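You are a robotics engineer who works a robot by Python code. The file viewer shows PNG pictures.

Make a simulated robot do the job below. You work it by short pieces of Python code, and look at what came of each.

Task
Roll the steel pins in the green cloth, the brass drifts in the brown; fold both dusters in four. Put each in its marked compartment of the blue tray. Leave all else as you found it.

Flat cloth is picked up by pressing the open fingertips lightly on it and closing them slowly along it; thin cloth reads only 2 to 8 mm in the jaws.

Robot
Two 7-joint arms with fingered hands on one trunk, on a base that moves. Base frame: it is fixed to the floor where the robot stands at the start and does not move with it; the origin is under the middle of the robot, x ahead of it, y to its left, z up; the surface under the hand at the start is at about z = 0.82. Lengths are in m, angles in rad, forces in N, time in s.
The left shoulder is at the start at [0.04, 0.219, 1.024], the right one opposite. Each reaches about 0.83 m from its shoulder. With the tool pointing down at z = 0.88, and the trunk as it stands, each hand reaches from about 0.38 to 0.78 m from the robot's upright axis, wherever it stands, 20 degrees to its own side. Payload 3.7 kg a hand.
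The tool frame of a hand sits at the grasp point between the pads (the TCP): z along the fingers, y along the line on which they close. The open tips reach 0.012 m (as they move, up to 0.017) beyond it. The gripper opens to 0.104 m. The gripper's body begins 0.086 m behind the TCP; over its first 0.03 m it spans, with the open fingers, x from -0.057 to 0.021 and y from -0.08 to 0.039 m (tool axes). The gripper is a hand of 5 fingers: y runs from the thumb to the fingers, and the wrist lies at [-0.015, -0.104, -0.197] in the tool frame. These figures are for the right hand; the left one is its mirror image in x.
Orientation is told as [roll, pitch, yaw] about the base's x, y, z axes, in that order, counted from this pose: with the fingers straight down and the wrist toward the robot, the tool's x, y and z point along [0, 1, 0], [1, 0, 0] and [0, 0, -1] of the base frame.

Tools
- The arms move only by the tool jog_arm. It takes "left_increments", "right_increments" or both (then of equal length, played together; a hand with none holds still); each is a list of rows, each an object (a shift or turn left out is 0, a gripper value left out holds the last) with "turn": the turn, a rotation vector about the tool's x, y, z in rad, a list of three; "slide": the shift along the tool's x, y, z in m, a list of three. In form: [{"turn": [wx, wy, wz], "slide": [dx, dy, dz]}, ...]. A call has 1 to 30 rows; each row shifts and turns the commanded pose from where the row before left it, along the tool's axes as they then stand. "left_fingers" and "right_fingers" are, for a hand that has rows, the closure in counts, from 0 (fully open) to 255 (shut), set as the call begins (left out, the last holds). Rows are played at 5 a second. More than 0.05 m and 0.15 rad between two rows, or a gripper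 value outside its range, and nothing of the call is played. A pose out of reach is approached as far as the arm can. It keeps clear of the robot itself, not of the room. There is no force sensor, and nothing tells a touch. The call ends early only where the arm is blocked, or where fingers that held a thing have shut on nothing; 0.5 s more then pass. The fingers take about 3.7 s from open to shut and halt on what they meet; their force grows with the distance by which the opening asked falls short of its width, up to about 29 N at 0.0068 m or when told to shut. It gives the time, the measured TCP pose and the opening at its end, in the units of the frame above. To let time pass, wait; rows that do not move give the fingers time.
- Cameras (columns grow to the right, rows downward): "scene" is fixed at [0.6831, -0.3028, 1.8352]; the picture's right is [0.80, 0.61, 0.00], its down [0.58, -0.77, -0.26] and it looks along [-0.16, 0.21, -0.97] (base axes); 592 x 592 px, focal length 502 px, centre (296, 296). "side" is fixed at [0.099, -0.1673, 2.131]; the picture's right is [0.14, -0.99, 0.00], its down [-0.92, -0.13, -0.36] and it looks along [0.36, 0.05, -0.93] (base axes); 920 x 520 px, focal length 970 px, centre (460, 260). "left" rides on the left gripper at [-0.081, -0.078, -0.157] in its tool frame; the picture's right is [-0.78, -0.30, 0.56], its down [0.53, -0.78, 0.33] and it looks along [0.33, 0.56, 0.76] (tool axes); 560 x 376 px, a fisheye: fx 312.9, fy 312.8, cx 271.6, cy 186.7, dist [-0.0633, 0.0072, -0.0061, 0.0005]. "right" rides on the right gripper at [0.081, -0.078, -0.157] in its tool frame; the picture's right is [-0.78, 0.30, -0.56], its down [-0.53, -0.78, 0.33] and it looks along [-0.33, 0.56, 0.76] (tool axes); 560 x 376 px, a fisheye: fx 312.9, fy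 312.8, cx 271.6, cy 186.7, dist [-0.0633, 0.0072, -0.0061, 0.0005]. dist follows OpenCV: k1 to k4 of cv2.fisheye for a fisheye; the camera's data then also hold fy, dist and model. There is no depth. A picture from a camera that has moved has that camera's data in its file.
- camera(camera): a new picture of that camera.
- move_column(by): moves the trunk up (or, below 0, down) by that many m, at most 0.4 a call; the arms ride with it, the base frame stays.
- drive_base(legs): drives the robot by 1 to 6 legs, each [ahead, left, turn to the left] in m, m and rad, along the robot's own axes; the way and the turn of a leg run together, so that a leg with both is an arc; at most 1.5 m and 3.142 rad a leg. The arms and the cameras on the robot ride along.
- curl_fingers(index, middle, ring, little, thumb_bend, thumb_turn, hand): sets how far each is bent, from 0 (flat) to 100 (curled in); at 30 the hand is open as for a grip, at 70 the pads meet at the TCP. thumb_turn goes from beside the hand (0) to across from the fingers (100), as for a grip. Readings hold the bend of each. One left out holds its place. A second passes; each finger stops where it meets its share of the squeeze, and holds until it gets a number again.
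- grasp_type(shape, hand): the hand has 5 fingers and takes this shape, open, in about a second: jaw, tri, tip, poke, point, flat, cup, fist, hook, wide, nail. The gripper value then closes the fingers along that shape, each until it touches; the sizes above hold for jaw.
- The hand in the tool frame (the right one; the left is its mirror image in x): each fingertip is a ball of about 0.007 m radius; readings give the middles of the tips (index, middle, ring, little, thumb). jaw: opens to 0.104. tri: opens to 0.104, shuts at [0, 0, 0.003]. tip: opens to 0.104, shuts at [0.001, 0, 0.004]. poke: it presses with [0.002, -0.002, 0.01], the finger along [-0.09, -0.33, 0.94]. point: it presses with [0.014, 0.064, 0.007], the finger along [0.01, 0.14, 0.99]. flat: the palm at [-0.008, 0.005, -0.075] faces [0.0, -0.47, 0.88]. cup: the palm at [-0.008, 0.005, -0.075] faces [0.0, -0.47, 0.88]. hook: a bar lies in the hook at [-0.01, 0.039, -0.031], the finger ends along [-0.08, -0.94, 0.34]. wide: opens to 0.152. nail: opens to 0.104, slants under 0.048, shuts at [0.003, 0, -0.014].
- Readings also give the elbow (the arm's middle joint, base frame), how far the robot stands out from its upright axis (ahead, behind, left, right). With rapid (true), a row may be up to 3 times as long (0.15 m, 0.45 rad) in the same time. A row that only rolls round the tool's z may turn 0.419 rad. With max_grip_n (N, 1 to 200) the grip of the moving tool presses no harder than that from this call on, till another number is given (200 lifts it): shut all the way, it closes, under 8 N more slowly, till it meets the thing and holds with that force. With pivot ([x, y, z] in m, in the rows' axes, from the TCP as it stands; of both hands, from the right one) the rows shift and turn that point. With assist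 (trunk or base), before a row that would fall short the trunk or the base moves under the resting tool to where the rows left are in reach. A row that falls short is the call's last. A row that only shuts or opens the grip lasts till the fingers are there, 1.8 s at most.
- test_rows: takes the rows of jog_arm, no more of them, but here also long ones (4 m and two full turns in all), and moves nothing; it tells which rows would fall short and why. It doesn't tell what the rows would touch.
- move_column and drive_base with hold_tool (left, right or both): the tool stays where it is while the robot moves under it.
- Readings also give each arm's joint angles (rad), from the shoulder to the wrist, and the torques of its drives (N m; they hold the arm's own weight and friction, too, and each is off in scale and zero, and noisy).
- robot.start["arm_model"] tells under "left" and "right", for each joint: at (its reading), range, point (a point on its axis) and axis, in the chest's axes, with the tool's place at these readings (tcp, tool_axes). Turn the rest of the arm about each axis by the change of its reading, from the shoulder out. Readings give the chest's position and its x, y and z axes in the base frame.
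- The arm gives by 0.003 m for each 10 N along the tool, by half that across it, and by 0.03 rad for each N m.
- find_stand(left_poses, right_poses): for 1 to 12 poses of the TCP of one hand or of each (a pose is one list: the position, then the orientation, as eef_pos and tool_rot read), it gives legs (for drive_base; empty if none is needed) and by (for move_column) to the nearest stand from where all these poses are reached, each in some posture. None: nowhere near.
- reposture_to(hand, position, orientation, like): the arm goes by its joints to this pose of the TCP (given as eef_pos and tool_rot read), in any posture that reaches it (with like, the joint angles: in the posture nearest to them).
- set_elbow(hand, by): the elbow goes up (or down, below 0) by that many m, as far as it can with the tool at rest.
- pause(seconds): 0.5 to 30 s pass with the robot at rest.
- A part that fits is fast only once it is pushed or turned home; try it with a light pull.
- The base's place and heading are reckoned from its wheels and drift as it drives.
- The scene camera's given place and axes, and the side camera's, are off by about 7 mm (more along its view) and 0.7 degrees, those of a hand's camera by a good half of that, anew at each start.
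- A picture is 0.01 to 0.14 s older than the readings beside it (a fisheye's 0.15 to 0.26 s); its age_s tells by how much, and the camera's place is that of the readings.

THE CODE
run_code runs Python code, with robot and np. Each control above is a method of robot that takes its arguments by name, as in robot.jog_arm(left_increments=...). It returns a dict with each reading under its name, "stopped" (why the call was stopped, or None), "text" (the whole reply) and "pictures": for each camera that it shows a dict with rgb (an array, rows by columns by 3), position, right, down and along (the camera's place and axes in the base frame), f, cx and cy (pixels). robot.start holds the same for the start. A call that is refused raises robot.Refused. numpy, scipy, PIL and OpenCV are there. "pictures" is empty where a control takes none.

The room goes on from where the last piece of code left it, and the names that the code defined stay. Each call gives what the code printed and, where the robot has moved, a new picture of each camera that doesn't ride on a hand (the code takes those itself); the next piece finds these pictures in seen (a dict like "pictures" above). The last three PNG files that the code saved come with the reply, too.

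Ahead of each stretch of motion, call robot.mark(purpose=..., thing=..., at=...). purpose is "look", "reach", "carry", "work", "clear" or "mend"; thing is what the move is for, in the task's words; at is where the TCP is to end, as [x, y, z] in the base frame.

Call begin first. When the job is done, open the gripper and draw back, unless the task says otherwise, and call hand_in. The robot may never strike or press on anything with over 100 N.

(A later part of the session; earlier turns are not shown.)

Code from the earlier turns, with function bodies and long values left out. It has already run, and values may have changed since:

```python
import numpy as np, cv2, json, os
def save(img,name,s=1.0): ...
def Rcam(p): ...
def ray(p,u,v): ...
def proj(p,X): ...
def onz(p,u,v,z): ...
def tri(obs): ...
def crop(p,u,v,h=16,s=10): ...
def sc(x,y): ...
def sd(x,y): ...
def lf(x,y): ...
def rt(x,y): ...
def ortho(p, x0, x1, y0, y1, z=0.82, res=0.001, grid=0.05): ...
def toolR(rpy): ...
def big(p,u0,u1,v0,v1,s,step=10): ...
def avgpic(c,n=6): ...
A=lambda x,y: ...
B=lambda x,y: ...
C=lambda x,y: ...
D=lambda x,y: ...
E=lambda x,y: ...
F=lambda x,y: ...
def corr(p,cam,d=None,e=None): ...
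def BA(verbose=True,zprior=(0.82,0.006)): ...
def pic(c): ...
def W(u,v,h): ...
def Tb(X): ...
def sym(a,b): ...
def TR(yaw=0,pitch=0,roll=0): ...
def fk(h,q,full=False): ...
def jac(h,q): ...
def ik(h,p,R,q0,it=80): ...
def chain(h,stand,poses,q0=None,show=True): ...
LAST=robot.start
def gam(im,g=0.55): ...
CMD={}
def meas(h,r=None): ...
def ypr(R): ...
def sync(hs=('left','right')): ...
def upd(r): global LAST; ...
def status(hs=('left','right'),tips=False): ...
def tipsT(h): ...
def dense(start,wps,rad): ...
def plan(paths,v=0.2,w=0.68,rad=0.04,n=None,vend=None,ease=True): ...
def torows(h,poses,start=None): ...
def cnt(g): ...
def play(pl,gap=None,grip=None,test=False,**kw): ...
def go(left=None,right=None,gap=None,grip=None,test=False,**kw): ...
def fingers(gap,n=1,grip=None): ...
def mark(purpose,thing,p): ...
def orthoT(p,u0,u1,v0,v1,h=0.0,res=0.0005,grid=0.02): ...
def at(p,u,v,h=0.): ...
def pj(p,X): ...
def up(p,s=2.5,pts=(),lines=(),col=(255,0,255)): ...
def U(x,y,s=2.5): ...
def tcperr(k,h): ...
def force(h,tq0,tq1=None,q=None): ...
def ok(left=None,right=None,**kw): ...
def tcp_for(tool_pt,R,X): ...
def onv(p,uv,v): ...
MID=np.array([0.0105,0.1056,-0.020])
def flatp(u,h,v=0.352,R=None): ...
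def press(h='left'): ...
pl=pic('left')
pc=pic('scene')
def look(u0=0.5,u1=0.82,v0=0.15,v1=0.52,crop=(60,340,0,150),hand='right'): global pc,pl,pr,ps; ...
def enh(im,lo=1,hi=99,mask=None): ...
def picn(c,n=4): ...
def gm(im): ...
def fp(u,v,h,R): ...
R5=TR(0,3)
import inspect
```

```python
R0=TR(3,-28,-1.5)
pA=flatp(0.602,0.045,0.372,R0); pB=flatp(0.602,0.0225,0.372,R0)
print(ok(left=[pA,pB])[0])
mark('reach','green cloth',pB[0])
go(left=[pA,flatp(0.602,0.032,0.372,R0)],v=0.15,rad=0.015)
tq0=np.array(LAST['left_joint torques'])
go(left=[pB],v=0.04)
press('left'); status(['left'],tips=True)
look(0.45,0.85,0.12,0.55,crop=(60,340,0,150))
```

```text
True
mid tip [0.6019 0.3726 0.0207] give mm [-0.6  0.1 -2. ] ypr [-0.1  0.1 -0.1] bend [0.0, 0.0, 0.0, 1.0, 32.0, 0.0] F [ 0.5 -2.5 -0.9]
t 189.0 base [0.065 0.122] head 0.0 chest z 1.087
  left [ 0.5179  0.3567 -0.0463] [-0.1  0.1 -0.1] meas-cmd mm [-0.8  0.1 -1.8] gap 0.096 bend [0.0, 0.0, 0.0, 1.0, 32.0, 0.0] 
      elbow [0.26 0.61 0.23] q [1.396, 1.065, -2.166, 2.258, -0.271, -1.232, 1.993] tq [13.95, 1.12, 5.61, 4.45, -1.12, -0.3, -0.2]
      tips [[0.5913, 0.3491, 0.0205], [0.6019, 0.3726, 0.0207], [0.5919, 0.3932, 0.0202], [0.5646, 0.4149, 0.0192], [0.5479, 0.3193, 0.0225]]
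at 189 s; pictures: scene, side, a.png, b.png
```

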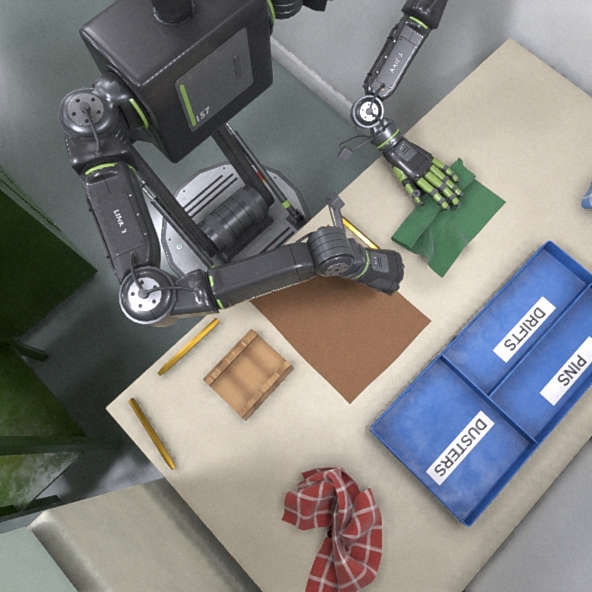

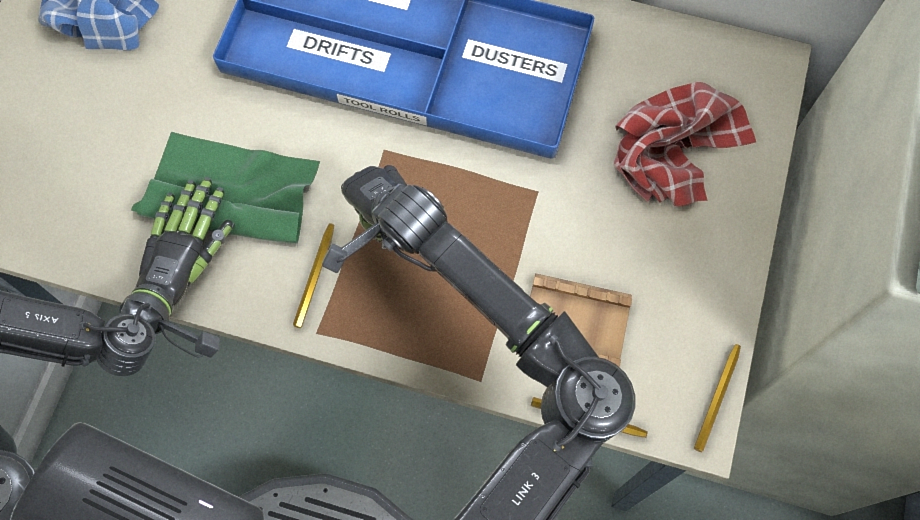

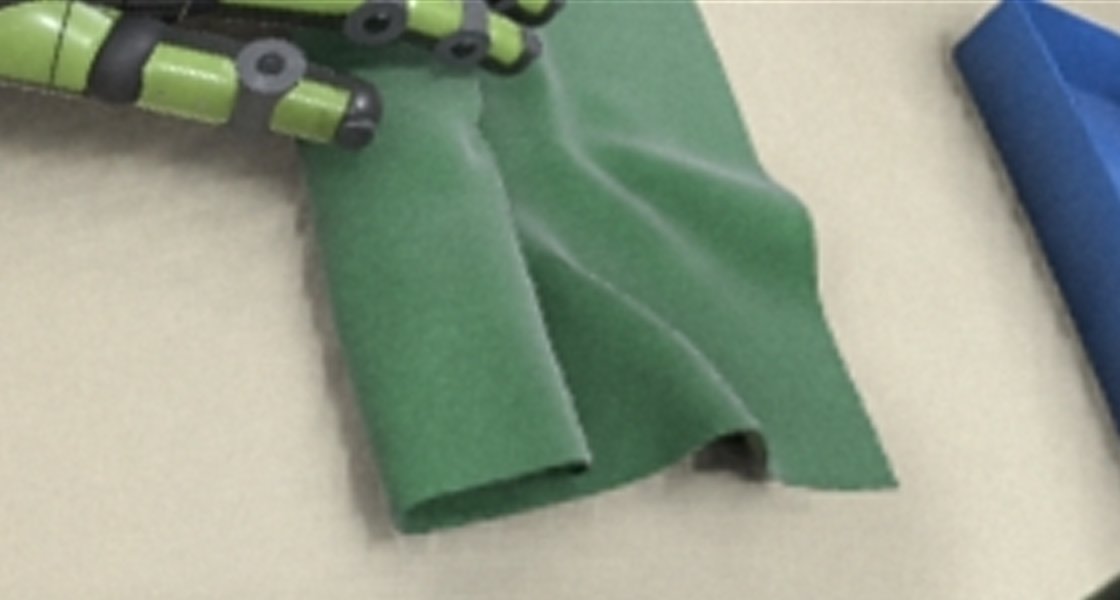

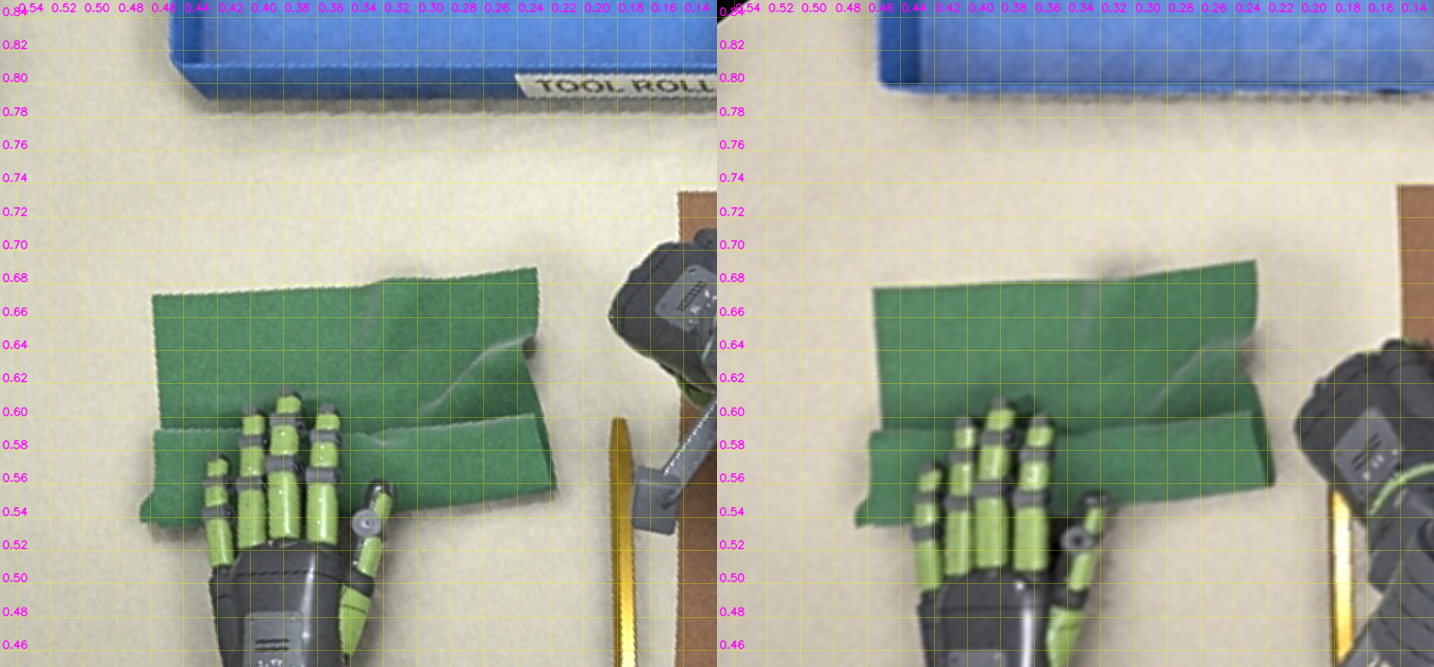

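```python
Rcur=R0.copy()
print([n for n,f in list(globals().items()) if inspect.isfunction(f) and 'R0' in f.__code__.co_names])
R0=np.array([[0,1,0],[1,0,0],[0,0,-1.]])
print(np.abs(TR(3,-28,-1.5)-Rcur).max(), np.abs(CMD['left'][1]-Rcur).max())
status(['left'],tips=True)
names=set()
for n,f in list(globals().items()):
    if inspect.isfunction(f) and f.__globals__ is globals():
        def coll(c):
            s=set(c.co_names)
            for k in c.co_consts:
                if inspect.iscode(k): s|=coll(k)
            return s
        names|={x for x in coll(f.__code__) if x in globals() and not inspect.isfunction(globals()[x]) and not inspect.ismodule(globals()[x])}
print(sorted(names))
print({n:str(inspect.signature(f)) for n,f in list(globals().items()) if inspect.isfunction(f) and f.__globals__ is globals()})
```

```text
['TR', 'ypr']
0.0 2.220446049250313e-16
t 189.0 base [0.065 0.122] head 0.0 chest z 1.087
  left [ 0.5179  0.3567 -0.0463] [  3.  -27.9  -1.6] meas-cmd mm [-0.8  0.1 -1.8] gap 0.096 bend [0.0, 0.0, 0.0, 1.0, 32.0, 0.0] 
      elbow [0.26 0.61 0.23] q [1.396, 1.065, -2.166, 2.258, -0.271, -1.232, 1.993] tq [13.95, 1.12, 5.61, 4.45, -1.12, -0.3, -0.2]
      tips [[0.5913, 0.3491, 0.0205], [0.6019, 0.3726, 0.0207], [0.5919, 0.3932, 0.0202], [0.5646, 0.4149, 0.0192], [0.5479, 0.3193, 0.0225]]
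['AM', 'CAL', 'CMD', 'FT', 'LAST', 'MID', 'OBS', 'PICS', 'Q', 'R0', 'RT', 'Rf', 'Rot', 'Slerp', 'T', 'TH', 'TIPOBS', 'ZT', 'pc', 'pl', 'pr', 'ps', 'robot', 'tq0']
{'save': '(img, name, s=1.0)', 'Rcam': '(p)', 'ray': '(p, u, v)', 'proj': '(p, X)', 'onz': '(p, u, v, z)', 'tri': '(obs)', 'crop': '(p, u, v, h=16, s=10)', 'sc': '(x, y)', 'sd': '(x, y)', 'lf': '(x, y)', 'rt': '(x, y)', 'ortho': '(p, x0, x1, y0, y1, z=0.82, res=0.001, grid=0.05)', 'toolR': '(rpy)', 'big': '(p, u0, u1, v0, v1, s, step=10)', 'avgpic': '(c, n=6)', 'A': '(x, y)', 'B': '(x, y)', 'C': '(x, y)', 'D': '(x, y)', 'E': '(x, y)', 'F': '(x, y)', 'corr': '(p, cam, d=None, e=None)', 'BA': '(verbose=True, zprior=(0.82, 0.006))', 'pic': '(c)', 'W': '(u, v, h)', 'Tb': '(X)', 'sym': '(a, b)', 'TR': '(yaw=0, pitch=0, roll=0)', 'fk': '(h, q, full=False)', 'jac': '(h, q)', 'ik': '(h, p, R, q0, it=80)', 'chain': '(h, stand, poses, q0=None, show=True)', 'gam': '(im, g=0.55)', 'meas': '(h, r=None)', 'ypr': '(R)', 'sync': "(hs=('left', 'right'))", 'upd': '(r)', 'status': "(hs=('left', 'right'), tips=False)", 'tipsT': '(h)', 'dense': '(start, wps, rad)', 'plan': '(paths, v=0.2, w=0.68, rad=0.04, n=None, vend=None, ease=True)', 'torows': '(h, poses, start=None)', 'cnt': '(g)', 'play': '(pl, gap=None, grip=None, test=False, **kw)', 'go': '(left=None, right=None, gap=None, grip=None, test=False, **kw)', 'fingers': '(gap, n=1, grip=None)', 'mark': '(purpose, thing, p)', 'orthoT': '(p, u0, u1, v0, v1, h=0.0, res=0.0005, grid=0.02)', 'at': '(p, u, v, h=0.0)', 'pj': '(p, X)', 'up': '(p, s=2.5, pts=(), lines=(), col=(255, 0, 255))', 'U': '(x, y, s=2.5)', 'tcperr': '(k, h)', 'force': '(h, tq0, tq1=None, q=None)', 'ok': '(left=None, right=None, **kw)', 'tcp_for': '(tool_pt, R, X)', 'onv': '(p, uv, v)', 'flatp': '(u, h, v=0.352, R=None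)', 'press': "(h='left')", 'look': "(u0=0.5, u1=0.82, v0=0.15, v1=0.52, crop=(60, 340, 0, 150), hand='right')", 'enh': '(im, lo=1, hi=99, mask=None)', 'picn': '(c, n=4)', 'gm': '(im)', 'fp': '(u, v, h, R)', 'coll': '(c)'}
at 189 s; pictures: none, as the robot has not moved
```

```python
Ra=TR(3,-28,-1.5); Rb=TR(-1,-28,-1.5)
mark('work','green cloth',flatp(0.68,0.019,0.373,Rb)[0])
go(left=[flatp(0.604,0.0195,0.372,Ra)],v=0.03)
press('left')
go(left=[flatp(0.675,0.0195,0.373,Rb)],v=0.045)
press('left')
look(0.45,0.85,0.12,0.55,crop=(60,340,0,150))
```

```text
mid tip [0.6035 0.3728 0.0183] give mm [-1.1  0.3 -1.4] ypr [  3.1 -28.   -1.6] bend [0.0, 0.0, 0.0, 1.0, 32.0, 0.0] F [-1.2 -0.5  1.9]
mid tip [0.6746 0.374  0.0208] give mm [-1.   0.5  1.1] ypr [ -0.5 -28.4  -2.1] bend [0.0, 0.0, 0.0, 1.0, 70.0, 0.0] F [-6.1  1.5  6.7]
at 192 s; pictures: scene, side, a.png, b.png
```

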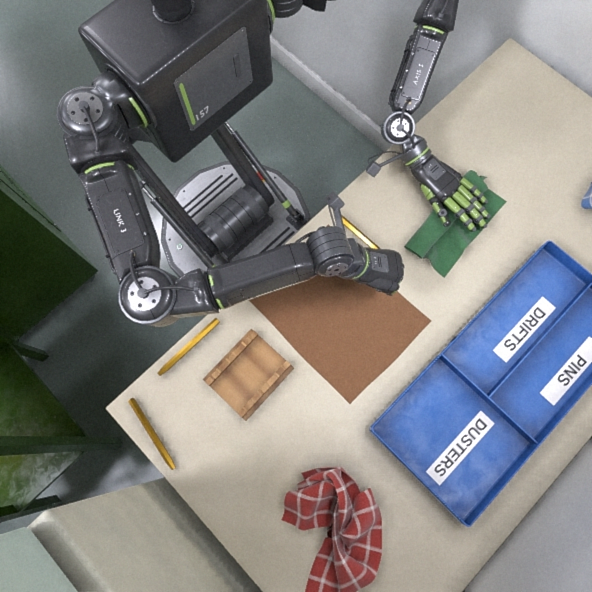

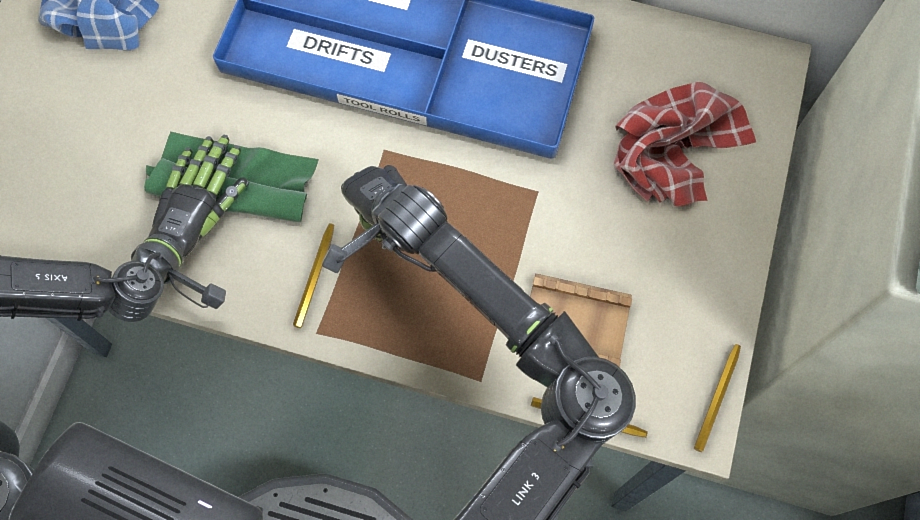

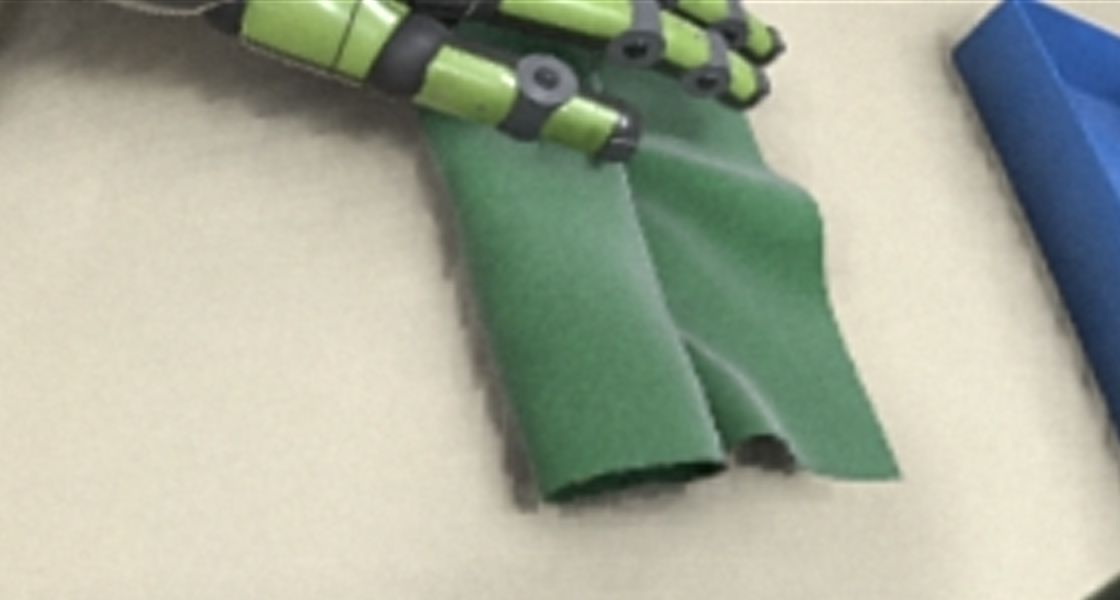

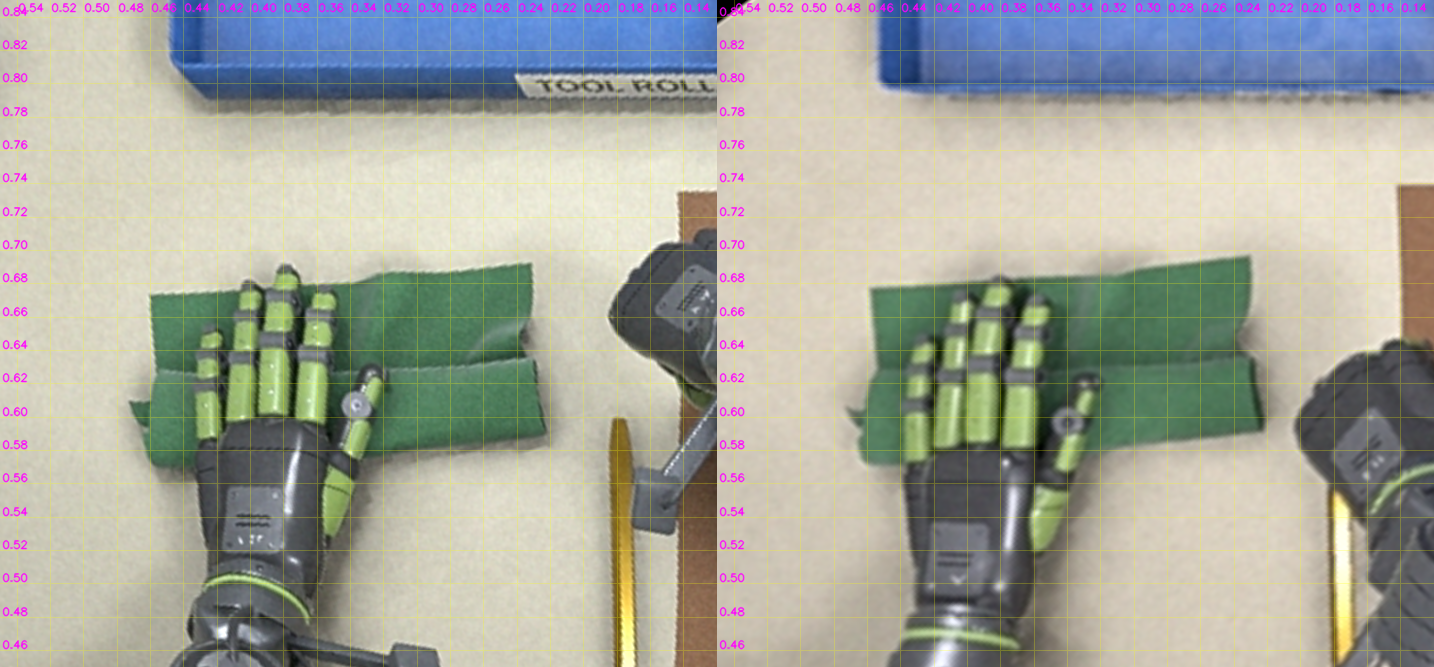

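```python
Rc_=TR(-3,-28,-1.5)
mark('work','green cloth',flatp(0.74,0.021,0.373,Rc_)[0])
go(left=[flatp(0.74,0.021,0.372,Rc_)],v=0.045)
press('left')
look(0.45,0.85,0.12,0.55,crop=(100,380,0,150))
```

```text
mid tip [0.7399 0.3722 0.0231] give mm [-0.7 -0.2  1.9] ypr [ -2.7 -28.3  -1.8] bend [0.0, 0.0, 0.0, 1.0, 32.0, 0.0] F [-9.4  0.1  4.7]
at 194 s; pictures: scene, side, a.png, b.png
```

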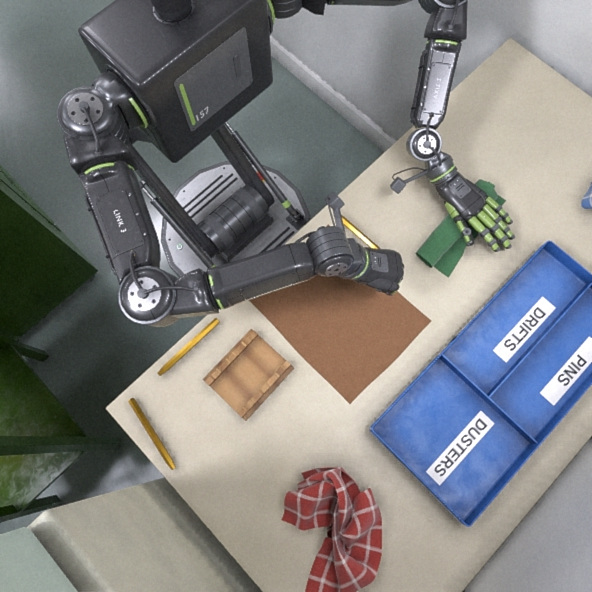

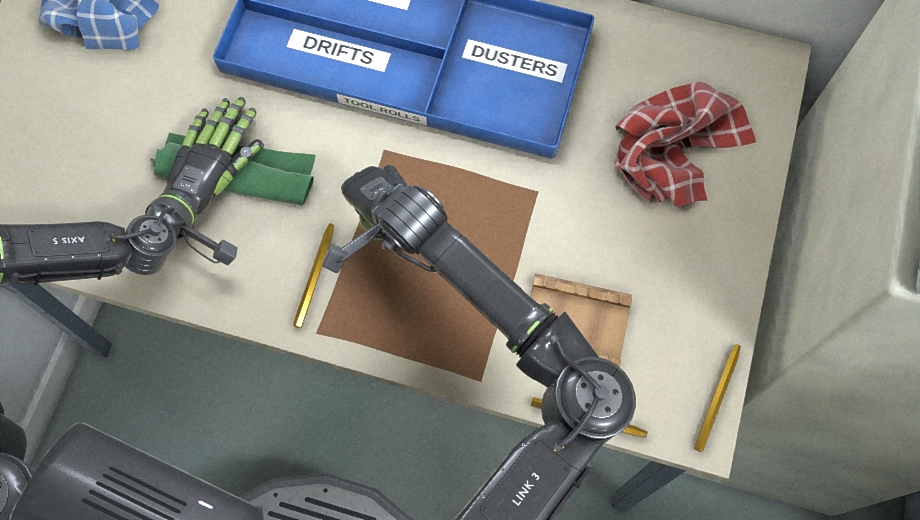

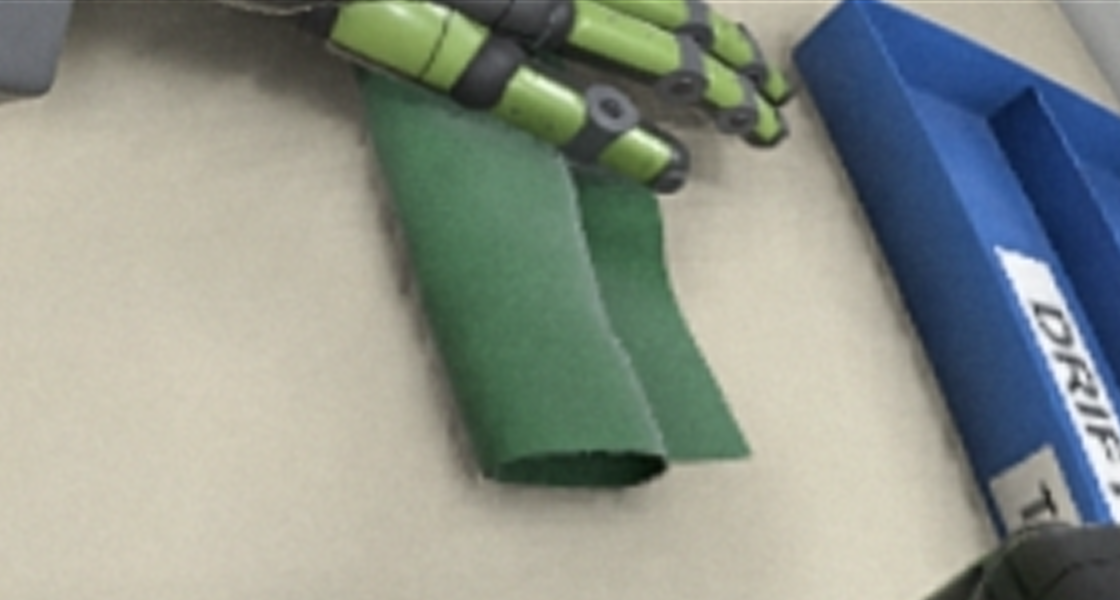

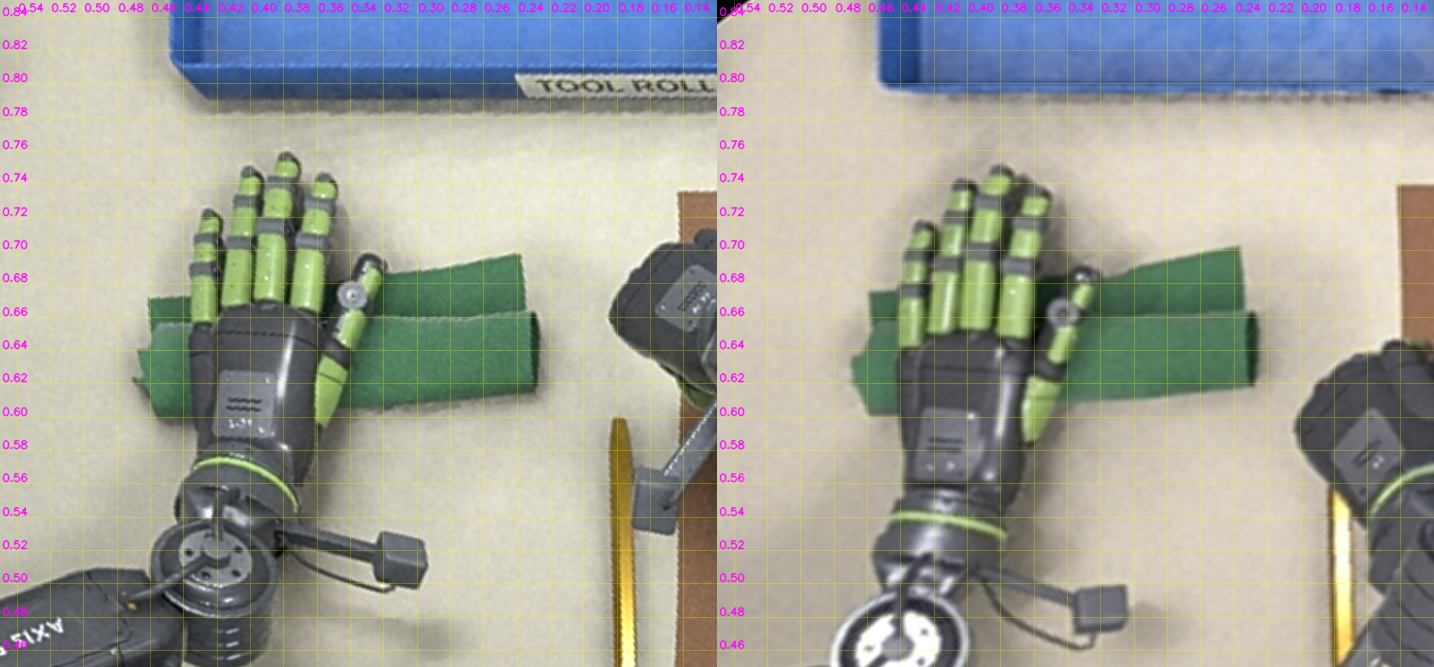

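```python
Ra=TR(1,-28,-1.5); Rb=TR(2,-28,-1.5)
mark('work','green cloth',flatp(0.775,0.021,0.372,Rb)[0])
go(left=[flatp(0.74,0.042,0.372,Rc_),flatp(0.668,0.042,0.371,Ra),flatp(0.668,0.0205,0.371,Ra)],v=0.12,vend=0.04,rad=0.015)
press('left')
go(left=[flatp(0.772,0.021,0.371,Rb)],v=0.045)
press('left')
look(0.45,0.85,0.12,0.55,crop=(100,380,0,150))
```

```text
mid tip [0.6674 0.371  0.0195] give mm [-1.2 -0.5 -1.2] ypr [  0.9 -28.2  -1.8] bend [0.0, 0.0, 0.0, 1.0, 70.0, 0.0] F [-5.5 -0.6  1.6]
mid tip [0.7714 0.371  0.0224] give mm [-1.2 -0.5  1.2] ypr [  1.9 -28.2  -1.8] bend [0.0, 0.0, 0.0, 1.0, 32.0, 2.0] F [-12.1   1.2   2.1]
at 199 s; pictures: scene, side, a.png, b.png
```

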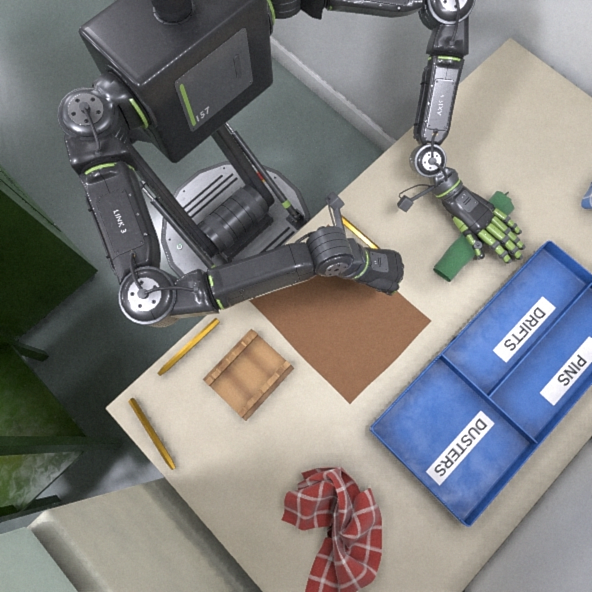

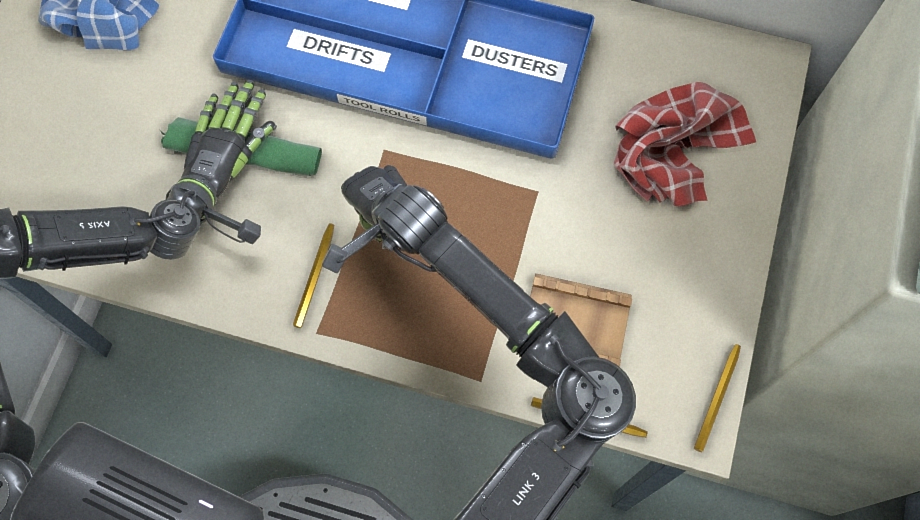

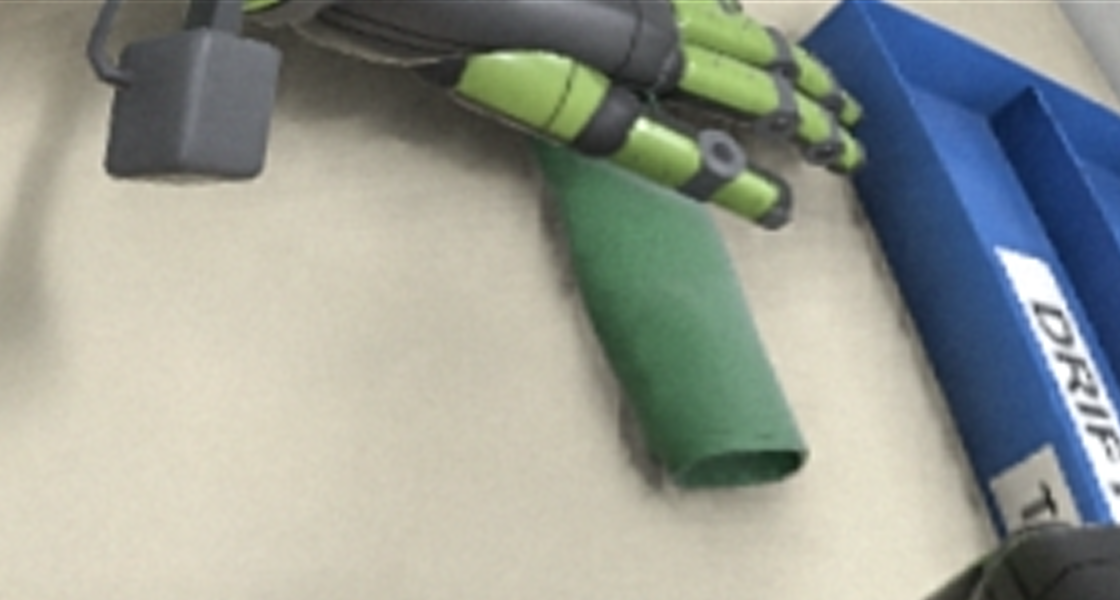

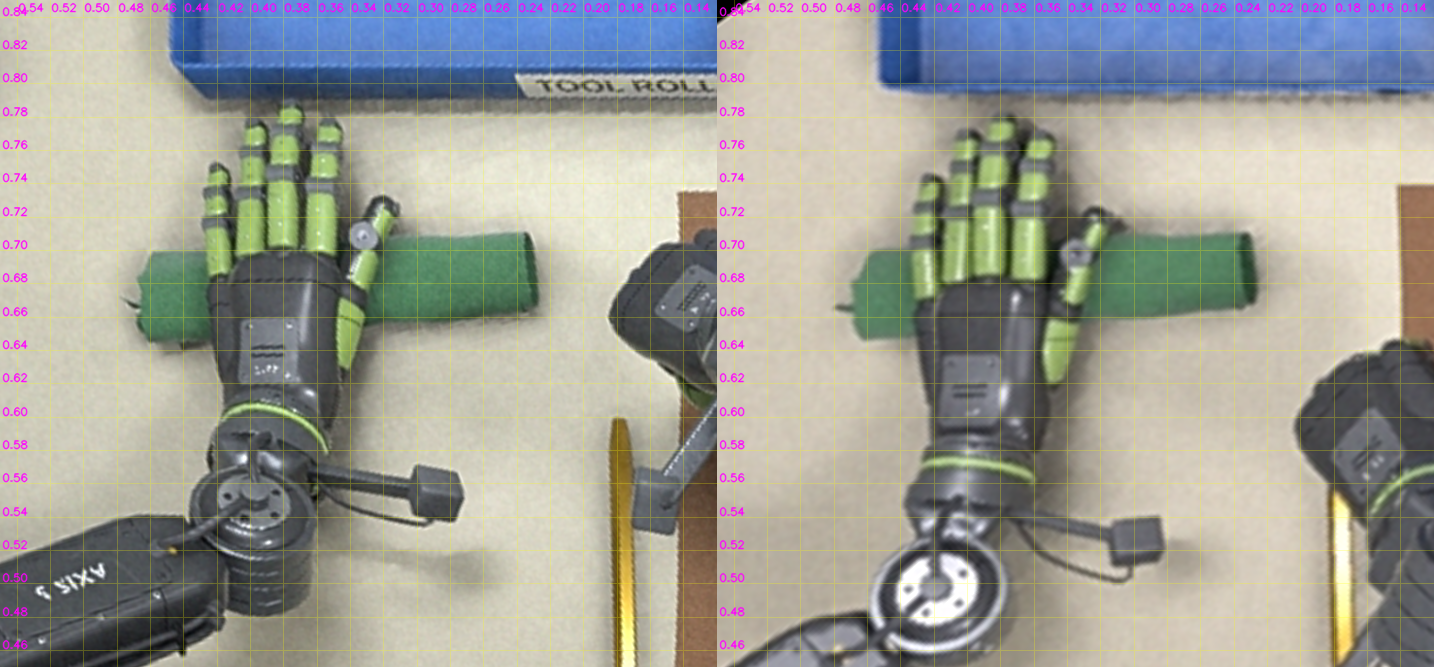

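```python
P=lambda u,v,h,y=0,p=0,r=0:(np.array([u,v,h],float),TR(y,p,r))
for st in [(0.065,0.122,1.09),(0.04,0.03,1.09)]:
    print('=== stand',st)
    print('right: A, place, B, place, flap')
    chain('right',st,[P(0.52,-0.05,0.10,25),P(0.4295,-0.247,0.06,0),P(0.4295,-0.247,0.011,0),P(0.551,0.027,0.012,0),P(0.53,-0.2,0.1,-50),P(0.508,-0.409,0.011,-98.6),P(0.53,-0.2,0.1,-50),P(0.535,0.027,0.02,0),P(0.463,-0.063,0.013,15,-3),P(0.56,-0.063,0.03,15,-3)])
    print('left: C inward')
    chain('left',st,[P(0.62,0.33,0.08,0),P(0.55,0.22,0.08,-45),P(0.522,0.179,0.011,-88.5),P(0.518,0.027,0.012,0),P(0.463,0.117,0.013,-15,-3)])
    print('left: C outward')
    chain('left',st,[P(0.62,0.33,0.08,0),P(0.55,0.22,0.08,45),P(0.522,0.179,0.011,91.5),P(0.518,0.027,0.012,0),P(0.463,0.117,0.013,-15,-3)])
print({k:[ (j['range']) for j in robot.start['arm_model'][k]['joints']] if 'joints' in robot.start['arm_model'][k] else list(robot.start['arm_model'][k].keys()) for k in ('left','right')})
```

```text
=== stand (0.065, 0.122, 1.09)
right: A, place, B, place, flap
   right [ 0.52 -0.05  0.1 ] err 0.000 margin 0.38 [ 1.62  1.04 -1.54  2.14 -1.93  1.12 -2.39] elbow [ 0.28 -0.36  0.28]
   right [ 0.43  -0.247  0.06 ] err 0.000 margin 0.18 [ 1.33  1.73 -1.41  2.33 -2.02  0.98 -2.39] elbow [ 0.07 -0.41  0.28]
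   right [ 0.43  -0.247  0.011] err 0.000 margin 0.20 [ 1.1   1.7  -1.39  2.31 -2.22  0.84 -2.26] elbow [ 0.09 -0.41  0.28]
   right [0.551 0.027 0.012] err 0.000 margin 0.52 [ 1.54  0.63 -1.75  2.   -2.33  1.32 -1.62] elbow [ 0.37 -0.27  0.26]
   right [ 0.53 -0.2   0.1 ] err 0.000 margin 0.35 [ 1.91  1.04 -1.89  2.05 -2.05  1.65 -1.29] elbow [ 0.27 -0.36  0.32]
   right [ 0.508 -0.409  0.011] err 0.000 margin 0.33 [ 1.64  1.2  -1.87  1.57 -2.1   1.67 -1.02] elbow [ 0.23 -0.39  0.28]
   right [ 0.53 -0.2   0.1 ] err 0.000 margin 0.36 [ 1.92  1.04 -1.9   2.05 -2.05  1.65 -1.29] elbow [ 0.27 -0.36  0.33]
   right [0.535 0.027 0.02 ] err 0.000 margin 0.45 [ 1.64  0.63 -1.84  2.06 -2.29  1.31 -1.55] elbow [ 0.37 -0.27  0.28]
   right [ 0.463 -0.063  0.013] err 0.000 margin 0.12 [ 1.37  1.15 -1.63  2.39 -2.45  1.13 -1.97] elbow [ 0.25 -0.38  0.24]
   right [ 0.56  -0.063  0.03 ] err 0.000 margin 0.47 [ 1.49  0.99 -1.65  2.04 -2.24  1.01 -2.15] elbow [ 0.29 -0.35  0.26]
left: C inward
   left [0.62 0.33 0.08] err 0.000 margin 0.72 [ 1.67  0.85 -1.68  1.79  1.07 -1.17  1.07] elbow [0.33 0.57 0.29]
   left [0.55 0.22 0.08] err 0.000 margin 0.60 [ 1.54  0.8  -1.51  1.91  1.34 -1.01  0.38] elbow [0.34 0.56 0.26]
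   left [0.522 0.179 0.011] err 0.000 margin 0.84 [ 1.29  0.65 -1.38  1.67  1.72 -1.07 -0.64] elbow [0.36 0.52 0.2 ]
   left [0.518 0.027 0.012] err 0.000 margin 0.44 [ 1.49  0.03 -1.69  1.69  0.83 -1.54  1.71] elbow [0.42 0.33 0.24]
   left [0.463 0.117 0.013] err 0.000 margin 0.33 [ 1.48  0.4  -1.74  2.18  0.69 -1.46  1.62] elbow [0.4  0.45 0.24]
left: C outward
   left [0.62 0.33 0.08] err 0.000 margin 0.72 [ 1.67  0.85 -1.68  1.79  1.07 -1.17  1.07] elbow [0.33 0.57 0.29]
   left [0.55 0.22 0.08] err 0.000 margin 0.38 [ 1.92  0.32 -1.96  1.82  1.32 -1.63  2.24] elbow [0.39 0.43 0.37]
   left [0.522 0.179 0.011] err 0.000 margin 0.12 [ 1.84 -0.04 -2.16  1.41  1.81 -1.68  2.89] elbow [0.41 0.31 0.35]
   left [0.518 0.027 0.012] err 0.000 margin 0.42 [ 1.6   0.01 -1.8   1.69  0.93 -1.44  1.79] elbow [0.42 0.33 0.28]
   left [0.463 0.117 0.013] err 0.000 margin 0.33 [ 1.52  0.4  -1.77  2.18  0.7  -1.44  1.64] elbow [0.4  0.45 0.25]
=== stand (0.04, 0.03, 1.09)
right: A, place, B, place, flap
   right [ 0.52 -0.05  0.1 ] err 0.000 margin 0.51 [ 1.68  0.72 -1.61  2.   -2.    1.15 -2.19] elbow [ 0.33 -0.38  0.3 ]
   right [ 0.43  -0.247  0.06 ] err 0.000 margin 0.11 [ 1.5   1.41 -1.56  2.41 -2.19  1.22 -2.03] elbow [ 0.15 -0.5   0.27]
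   right [ 0.43  -0.247  0.011] err 0.000 margin 0.13 [ 1.27  1.39 -1.52  2.38 -2.38  1.14 -1.97] elbow [ 0.15 -0.5   0.25]
   right [0.551 0.027 0.012] err 0.000 margin 0.63 [ 1.62  0.31 -1.83  1.74 -2.23  1.28 -1.53] elbow [ 0.39 -0.27  0.28]
   right [ 0.53 -0.2   0.1 ] err 0.000 margin 0.38 [ 1.97  0.71 -1.99  1.94 -1.91  1.63 -1.08] elbow [ 0.31 -0.38  0.36]
   right [ 0.508 -0.409  0.011] err 0.000 margin 0.28 [ 1.73  1.   -2.    1.62 -1.96  1.73 -0.79] elbow [ 0.27 -0.44  0.29]
   right [ 0.53 -0.2   0.1 ] err 0.000 margin 0.38 [ 1.97  0.71 -1.99  1.94 -1.91  1.63 -1.08] elbow [ 0.31 -0.38  0.36]
   right [0.535 0.027 0.02 ] err 0.000 margin 0.67 [ 1.69  0.31 -1.89  1.81 -2.2   1.28 -1.46] elbow [ 0.39 -0.27  0.3 ]
   right [ 0.463 -0.063  0.013] err 0.000 margin 0.25 [ 1.52  0.77 -1.77  2.26 -2.45  1.24 -1.71] elbow [ 0.32 -0.39  0.25]
   right [ 0.56  -0.063  0.03 ] err 0.000 margin 0.59 [ 1.58  0.68 -1.74  1.91 -2.27  1.06 -1.95] elbow [ 0.34 -0.37  0.27]
left: C inward
   left [0.62 0.33 0.08] err 0.000 margin 0.88 [ 1.66  0.99 -1.67  1.63  1.19 -1.04  0.77] elbow [0.27 0.5  0.28]
   left [0.55 0.22 0.08] err 0.000 margin 0.72 [ 1.51  0.98 -1.47  1.8   1.53 -0.98  0.03] elbow [0.27 0.5  0.26]
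   left [0.522 0.179 0.011] err 0.000 margin 0.83 [ 1.25  0.8  -1.3   1.56  1.84 -1.18 -0.91] elbow [0.3  0.46 0.2 ]
   left [0.518 0.027 0.012] err 0.000 margin 0.50 [ 1.43  0.33 -1.62  1.85  0.77 -1.51  1.57] elbow [0.38 0.33 0.23]
   left [0.463 0.117 0.013] err 0.000 margin 0.26 [ 1.36  0.75 -1.6   2.25  0.67 -1.34  1.34] elbow [0.32 0.45 0.22]
left: C outward
   left [0.62 0.33 0.08] err 0.000 margin 0.88 [ 1.66  0.99 -1.67  1.63  1.19 -1.04  0.77] elbow [0.27 0.5  0.28]
   left [0.55 0.22 0.08] err 0.000 margin 0.38 [ 1.84  0.61 -1.9   1.86  1.16 -1.63  2.03] elbow [0.34 0.42 0.34]
   left [0.522 0.179 0.011] err 0.000 margin 0.21 [ 1.81  0.24 -2.12  1.52  1.62 -1.71  2.79] elbow [0.38 0.31 0.33]
   left [0.518 0.027 0.012] err 0.000 margin 0.62 [ 1.58  0.31 -1.79  1.85  0.87 -1.39  1.68] elbow [0.39 0.33 0.27]
   left [0.463 0.117 0.013] err 0.000 margin 0.26 [ 1.42  0.75 -1.67  2.25  0.68 -1.31  1.38] elbow [0.32 0.45 0.23]
{'left': ['at', 'range', 'point', 'axis', 'slides', 'tcp', 'tool_axes'], 'right': ['at', 'range', 'point', 'axis', 'slides', 'tcp', 'tool_axes']}
at 199 s; pictures: none, as the robot has not moved
```

```python
pL,RL=CMD['left']
L1=[(pL+np.array([-0.005,0,0.035]),RL),P(0.64,0.32,0.075,-15,-10)]
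R1=[P(0.57,0.02,0.09,35)]
print(ok(left=L1,right=R1)[0])
mark('reach','brass drifts',(0.522,0.179,0.06))
go(left=L1,right=R1,v=0.2,rad=0.03)
upd(robot.grasp_type(shape='jaw',hand='left')); upd(robot.grasp_type(shape='jaw',hand='right'))
L2=[P(0.57,0.24,0.085,-52),P(0.522,0.179,0.05,-88.5)]
R2=[P(0.52,-0.12,0.10,15),P(0.4295,-0.247,0.075,0),P(0.4295,-0.247,0.05,0)]
g,t=ok(left=L2,right=R2); print(g)
if g:
    go(left=L2,right=R2,gap={'left':0.034,'right':0.034},v=0.2,rad=0.03)
status(tips=True)
pl=pic('left'); pr=pic('right')
dr={'A':[(0.4295,-0.167),(0.4295,-0.327)],'B':[(0.430,-0.3975),(0.586,-0.421)],'C':[(0.443,0.177),(0.601,0.181)]}
save(np.hstack([orthoT(pl,0.42,0.63,0.10,0.26,h=0.006,res=0.0003,grid=0.01)]),'a.png')
save(np.hstack([orthoT(pr,0.38,0.50,-0.36,-0.14,h=0.006,res=0.0003,grid=0.01)]),'b.png')
save(np.hstack([pl['rgb'],pr['rgb']]),'c.png',1.4)
```

```text
True
True
t 207.6 base [0.065 0.122] head 0.0 chest z 1.090
  left [0.5207 0.1791 0.0491] [-88.4   0.2   0.3] meas-cmd mm [-1.3  0.1 -0.9] gap 0.0348 bend [57.0, 57.0, 57.0, 57.0, 56.0, 100.0] 
      elbow [0.36 0.52 0.3 ] q [1.698, 0.654, -1.822, 1.695, 2.056, -0.85, -0.709] tq [19.41, -0.89, 7.64, 2.0, 0.0, 0.8, -0.23]
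      tips [[0.5152, 0.1552, 0.0446], [0.5323, 0.1554, 0.045], [0.5479, 0.155, 0.0484], [0.5643, 0.1527, 0.061], [0.5202, 0.2049, 0.0456]]
  right [ 0.4291 -0.248   0.049 ] [ 0.3 -0.1  0. ] meas-cmd mm [-0.4 -1.  -1. ] gap 0.0324 bend [57.0, 57.0, 57.0, 57.0, 58.0, 100.0] 
      elbow [ 0.07 -0.41  0.28] q [1.265, 1.726, -1.391, 2.33, -2.059, 0.941, -2.368] tq [5.32, 3.43, 6.5, -0.27, -0.36, -0.47, 0.04]
      tips [[0.4534, -0.2418, 0.0453], [0.4535, -0.2589, 0.0457], [0.4542, -0.275, 0.0482], [0.4564, -0.2912, 0.0602], [0.4039, -0.2479, 0.0462]]
at 208 s; pictures: scene, side, a.png, b.png, c.png
```

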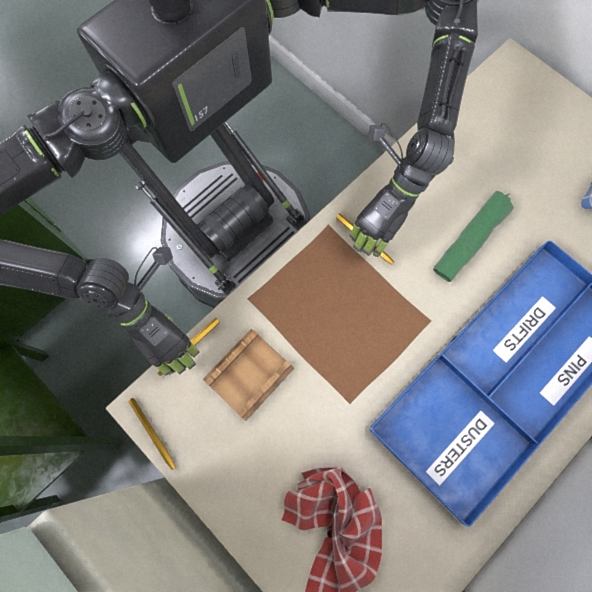

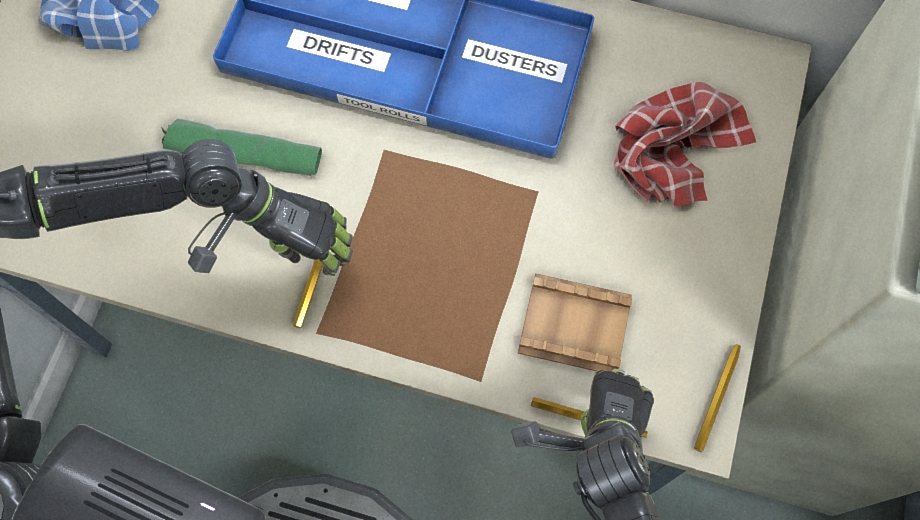

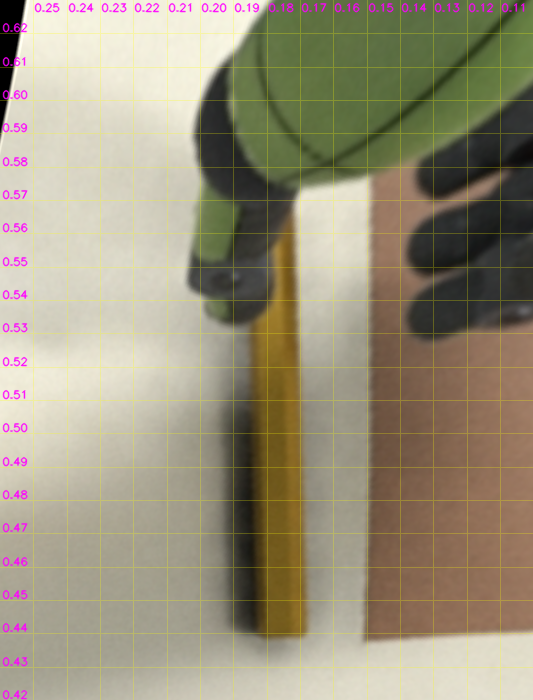

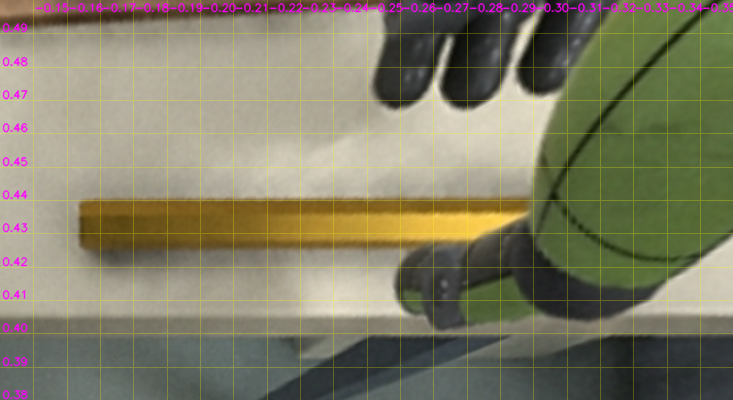

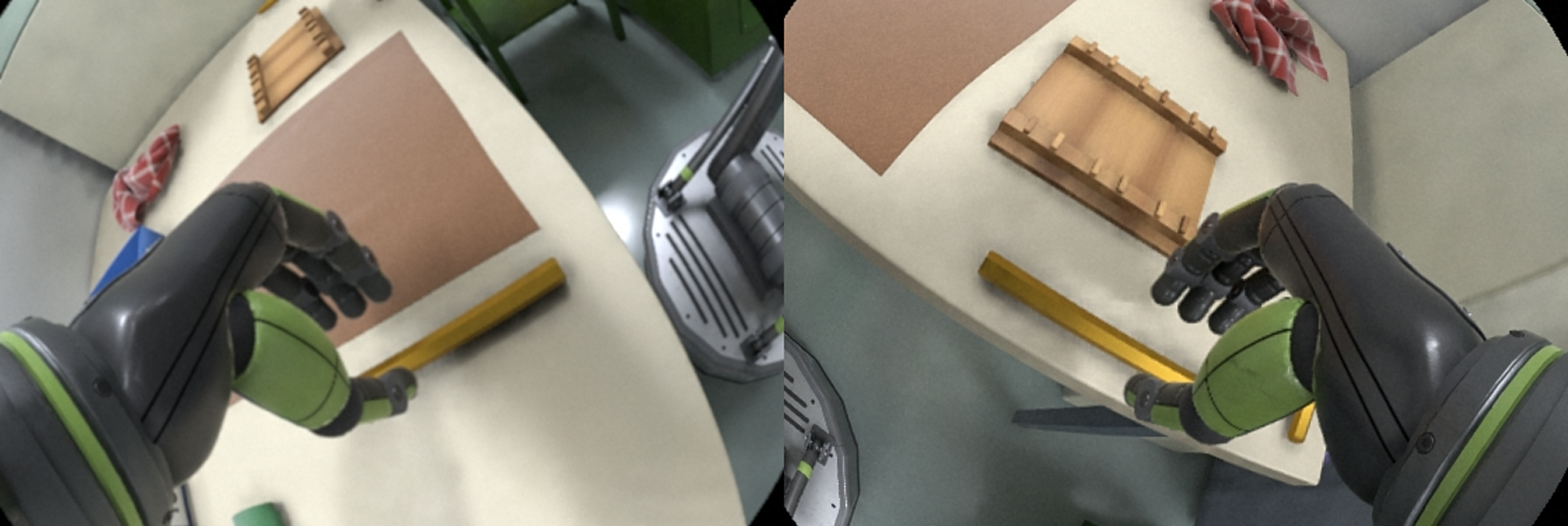

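```python
pc=pic('scene'); ps=pic('side')
save(np.hstack([orthoT(p,0.39,0.62,-0.46,-0.05,h=0.006,res=0.0006) for p in (ps,pc)]),'a.png')
save(np.hstack([orthoT(p,0.39,0.62,-0.46,-0.05,h=0.006,res=0.0006) for p in (pr,pl)]),'b.png')
for nm,p,uv in [('R brown NR',pr,((882-784)/1.4,175/1.4)),('L brown NR',pl,(402/1.4,31/1.4)),('L brown NL',pl,(540/1.4,229/1.4)),('side NR',ps,(481,381)),('side NL',ps,(316.5,333)),('scene NR',pc,(248,298.5)),('scene NL',pc,(330,225))]:
    print(nm,np.round(at(p,*uv,0.001),4))
```

```text
R brown NR [ 0.4407 -0.0903  0.001 ]
L brown NR [ 0.4369 -0.0883  0.001 ]
L brown NL [0.4379 0.1489 0.001 ]
side NR [ 0.4383 -0.0928  0.001 ]
side NL [0.4393 0.1467 0.001 ]
scene NR [ 0.4404 -0.0908  0.001 ]
scene NL [0.4446 0.1492 0.001 ]
at 208 s; pictures: a.png, b.png
```

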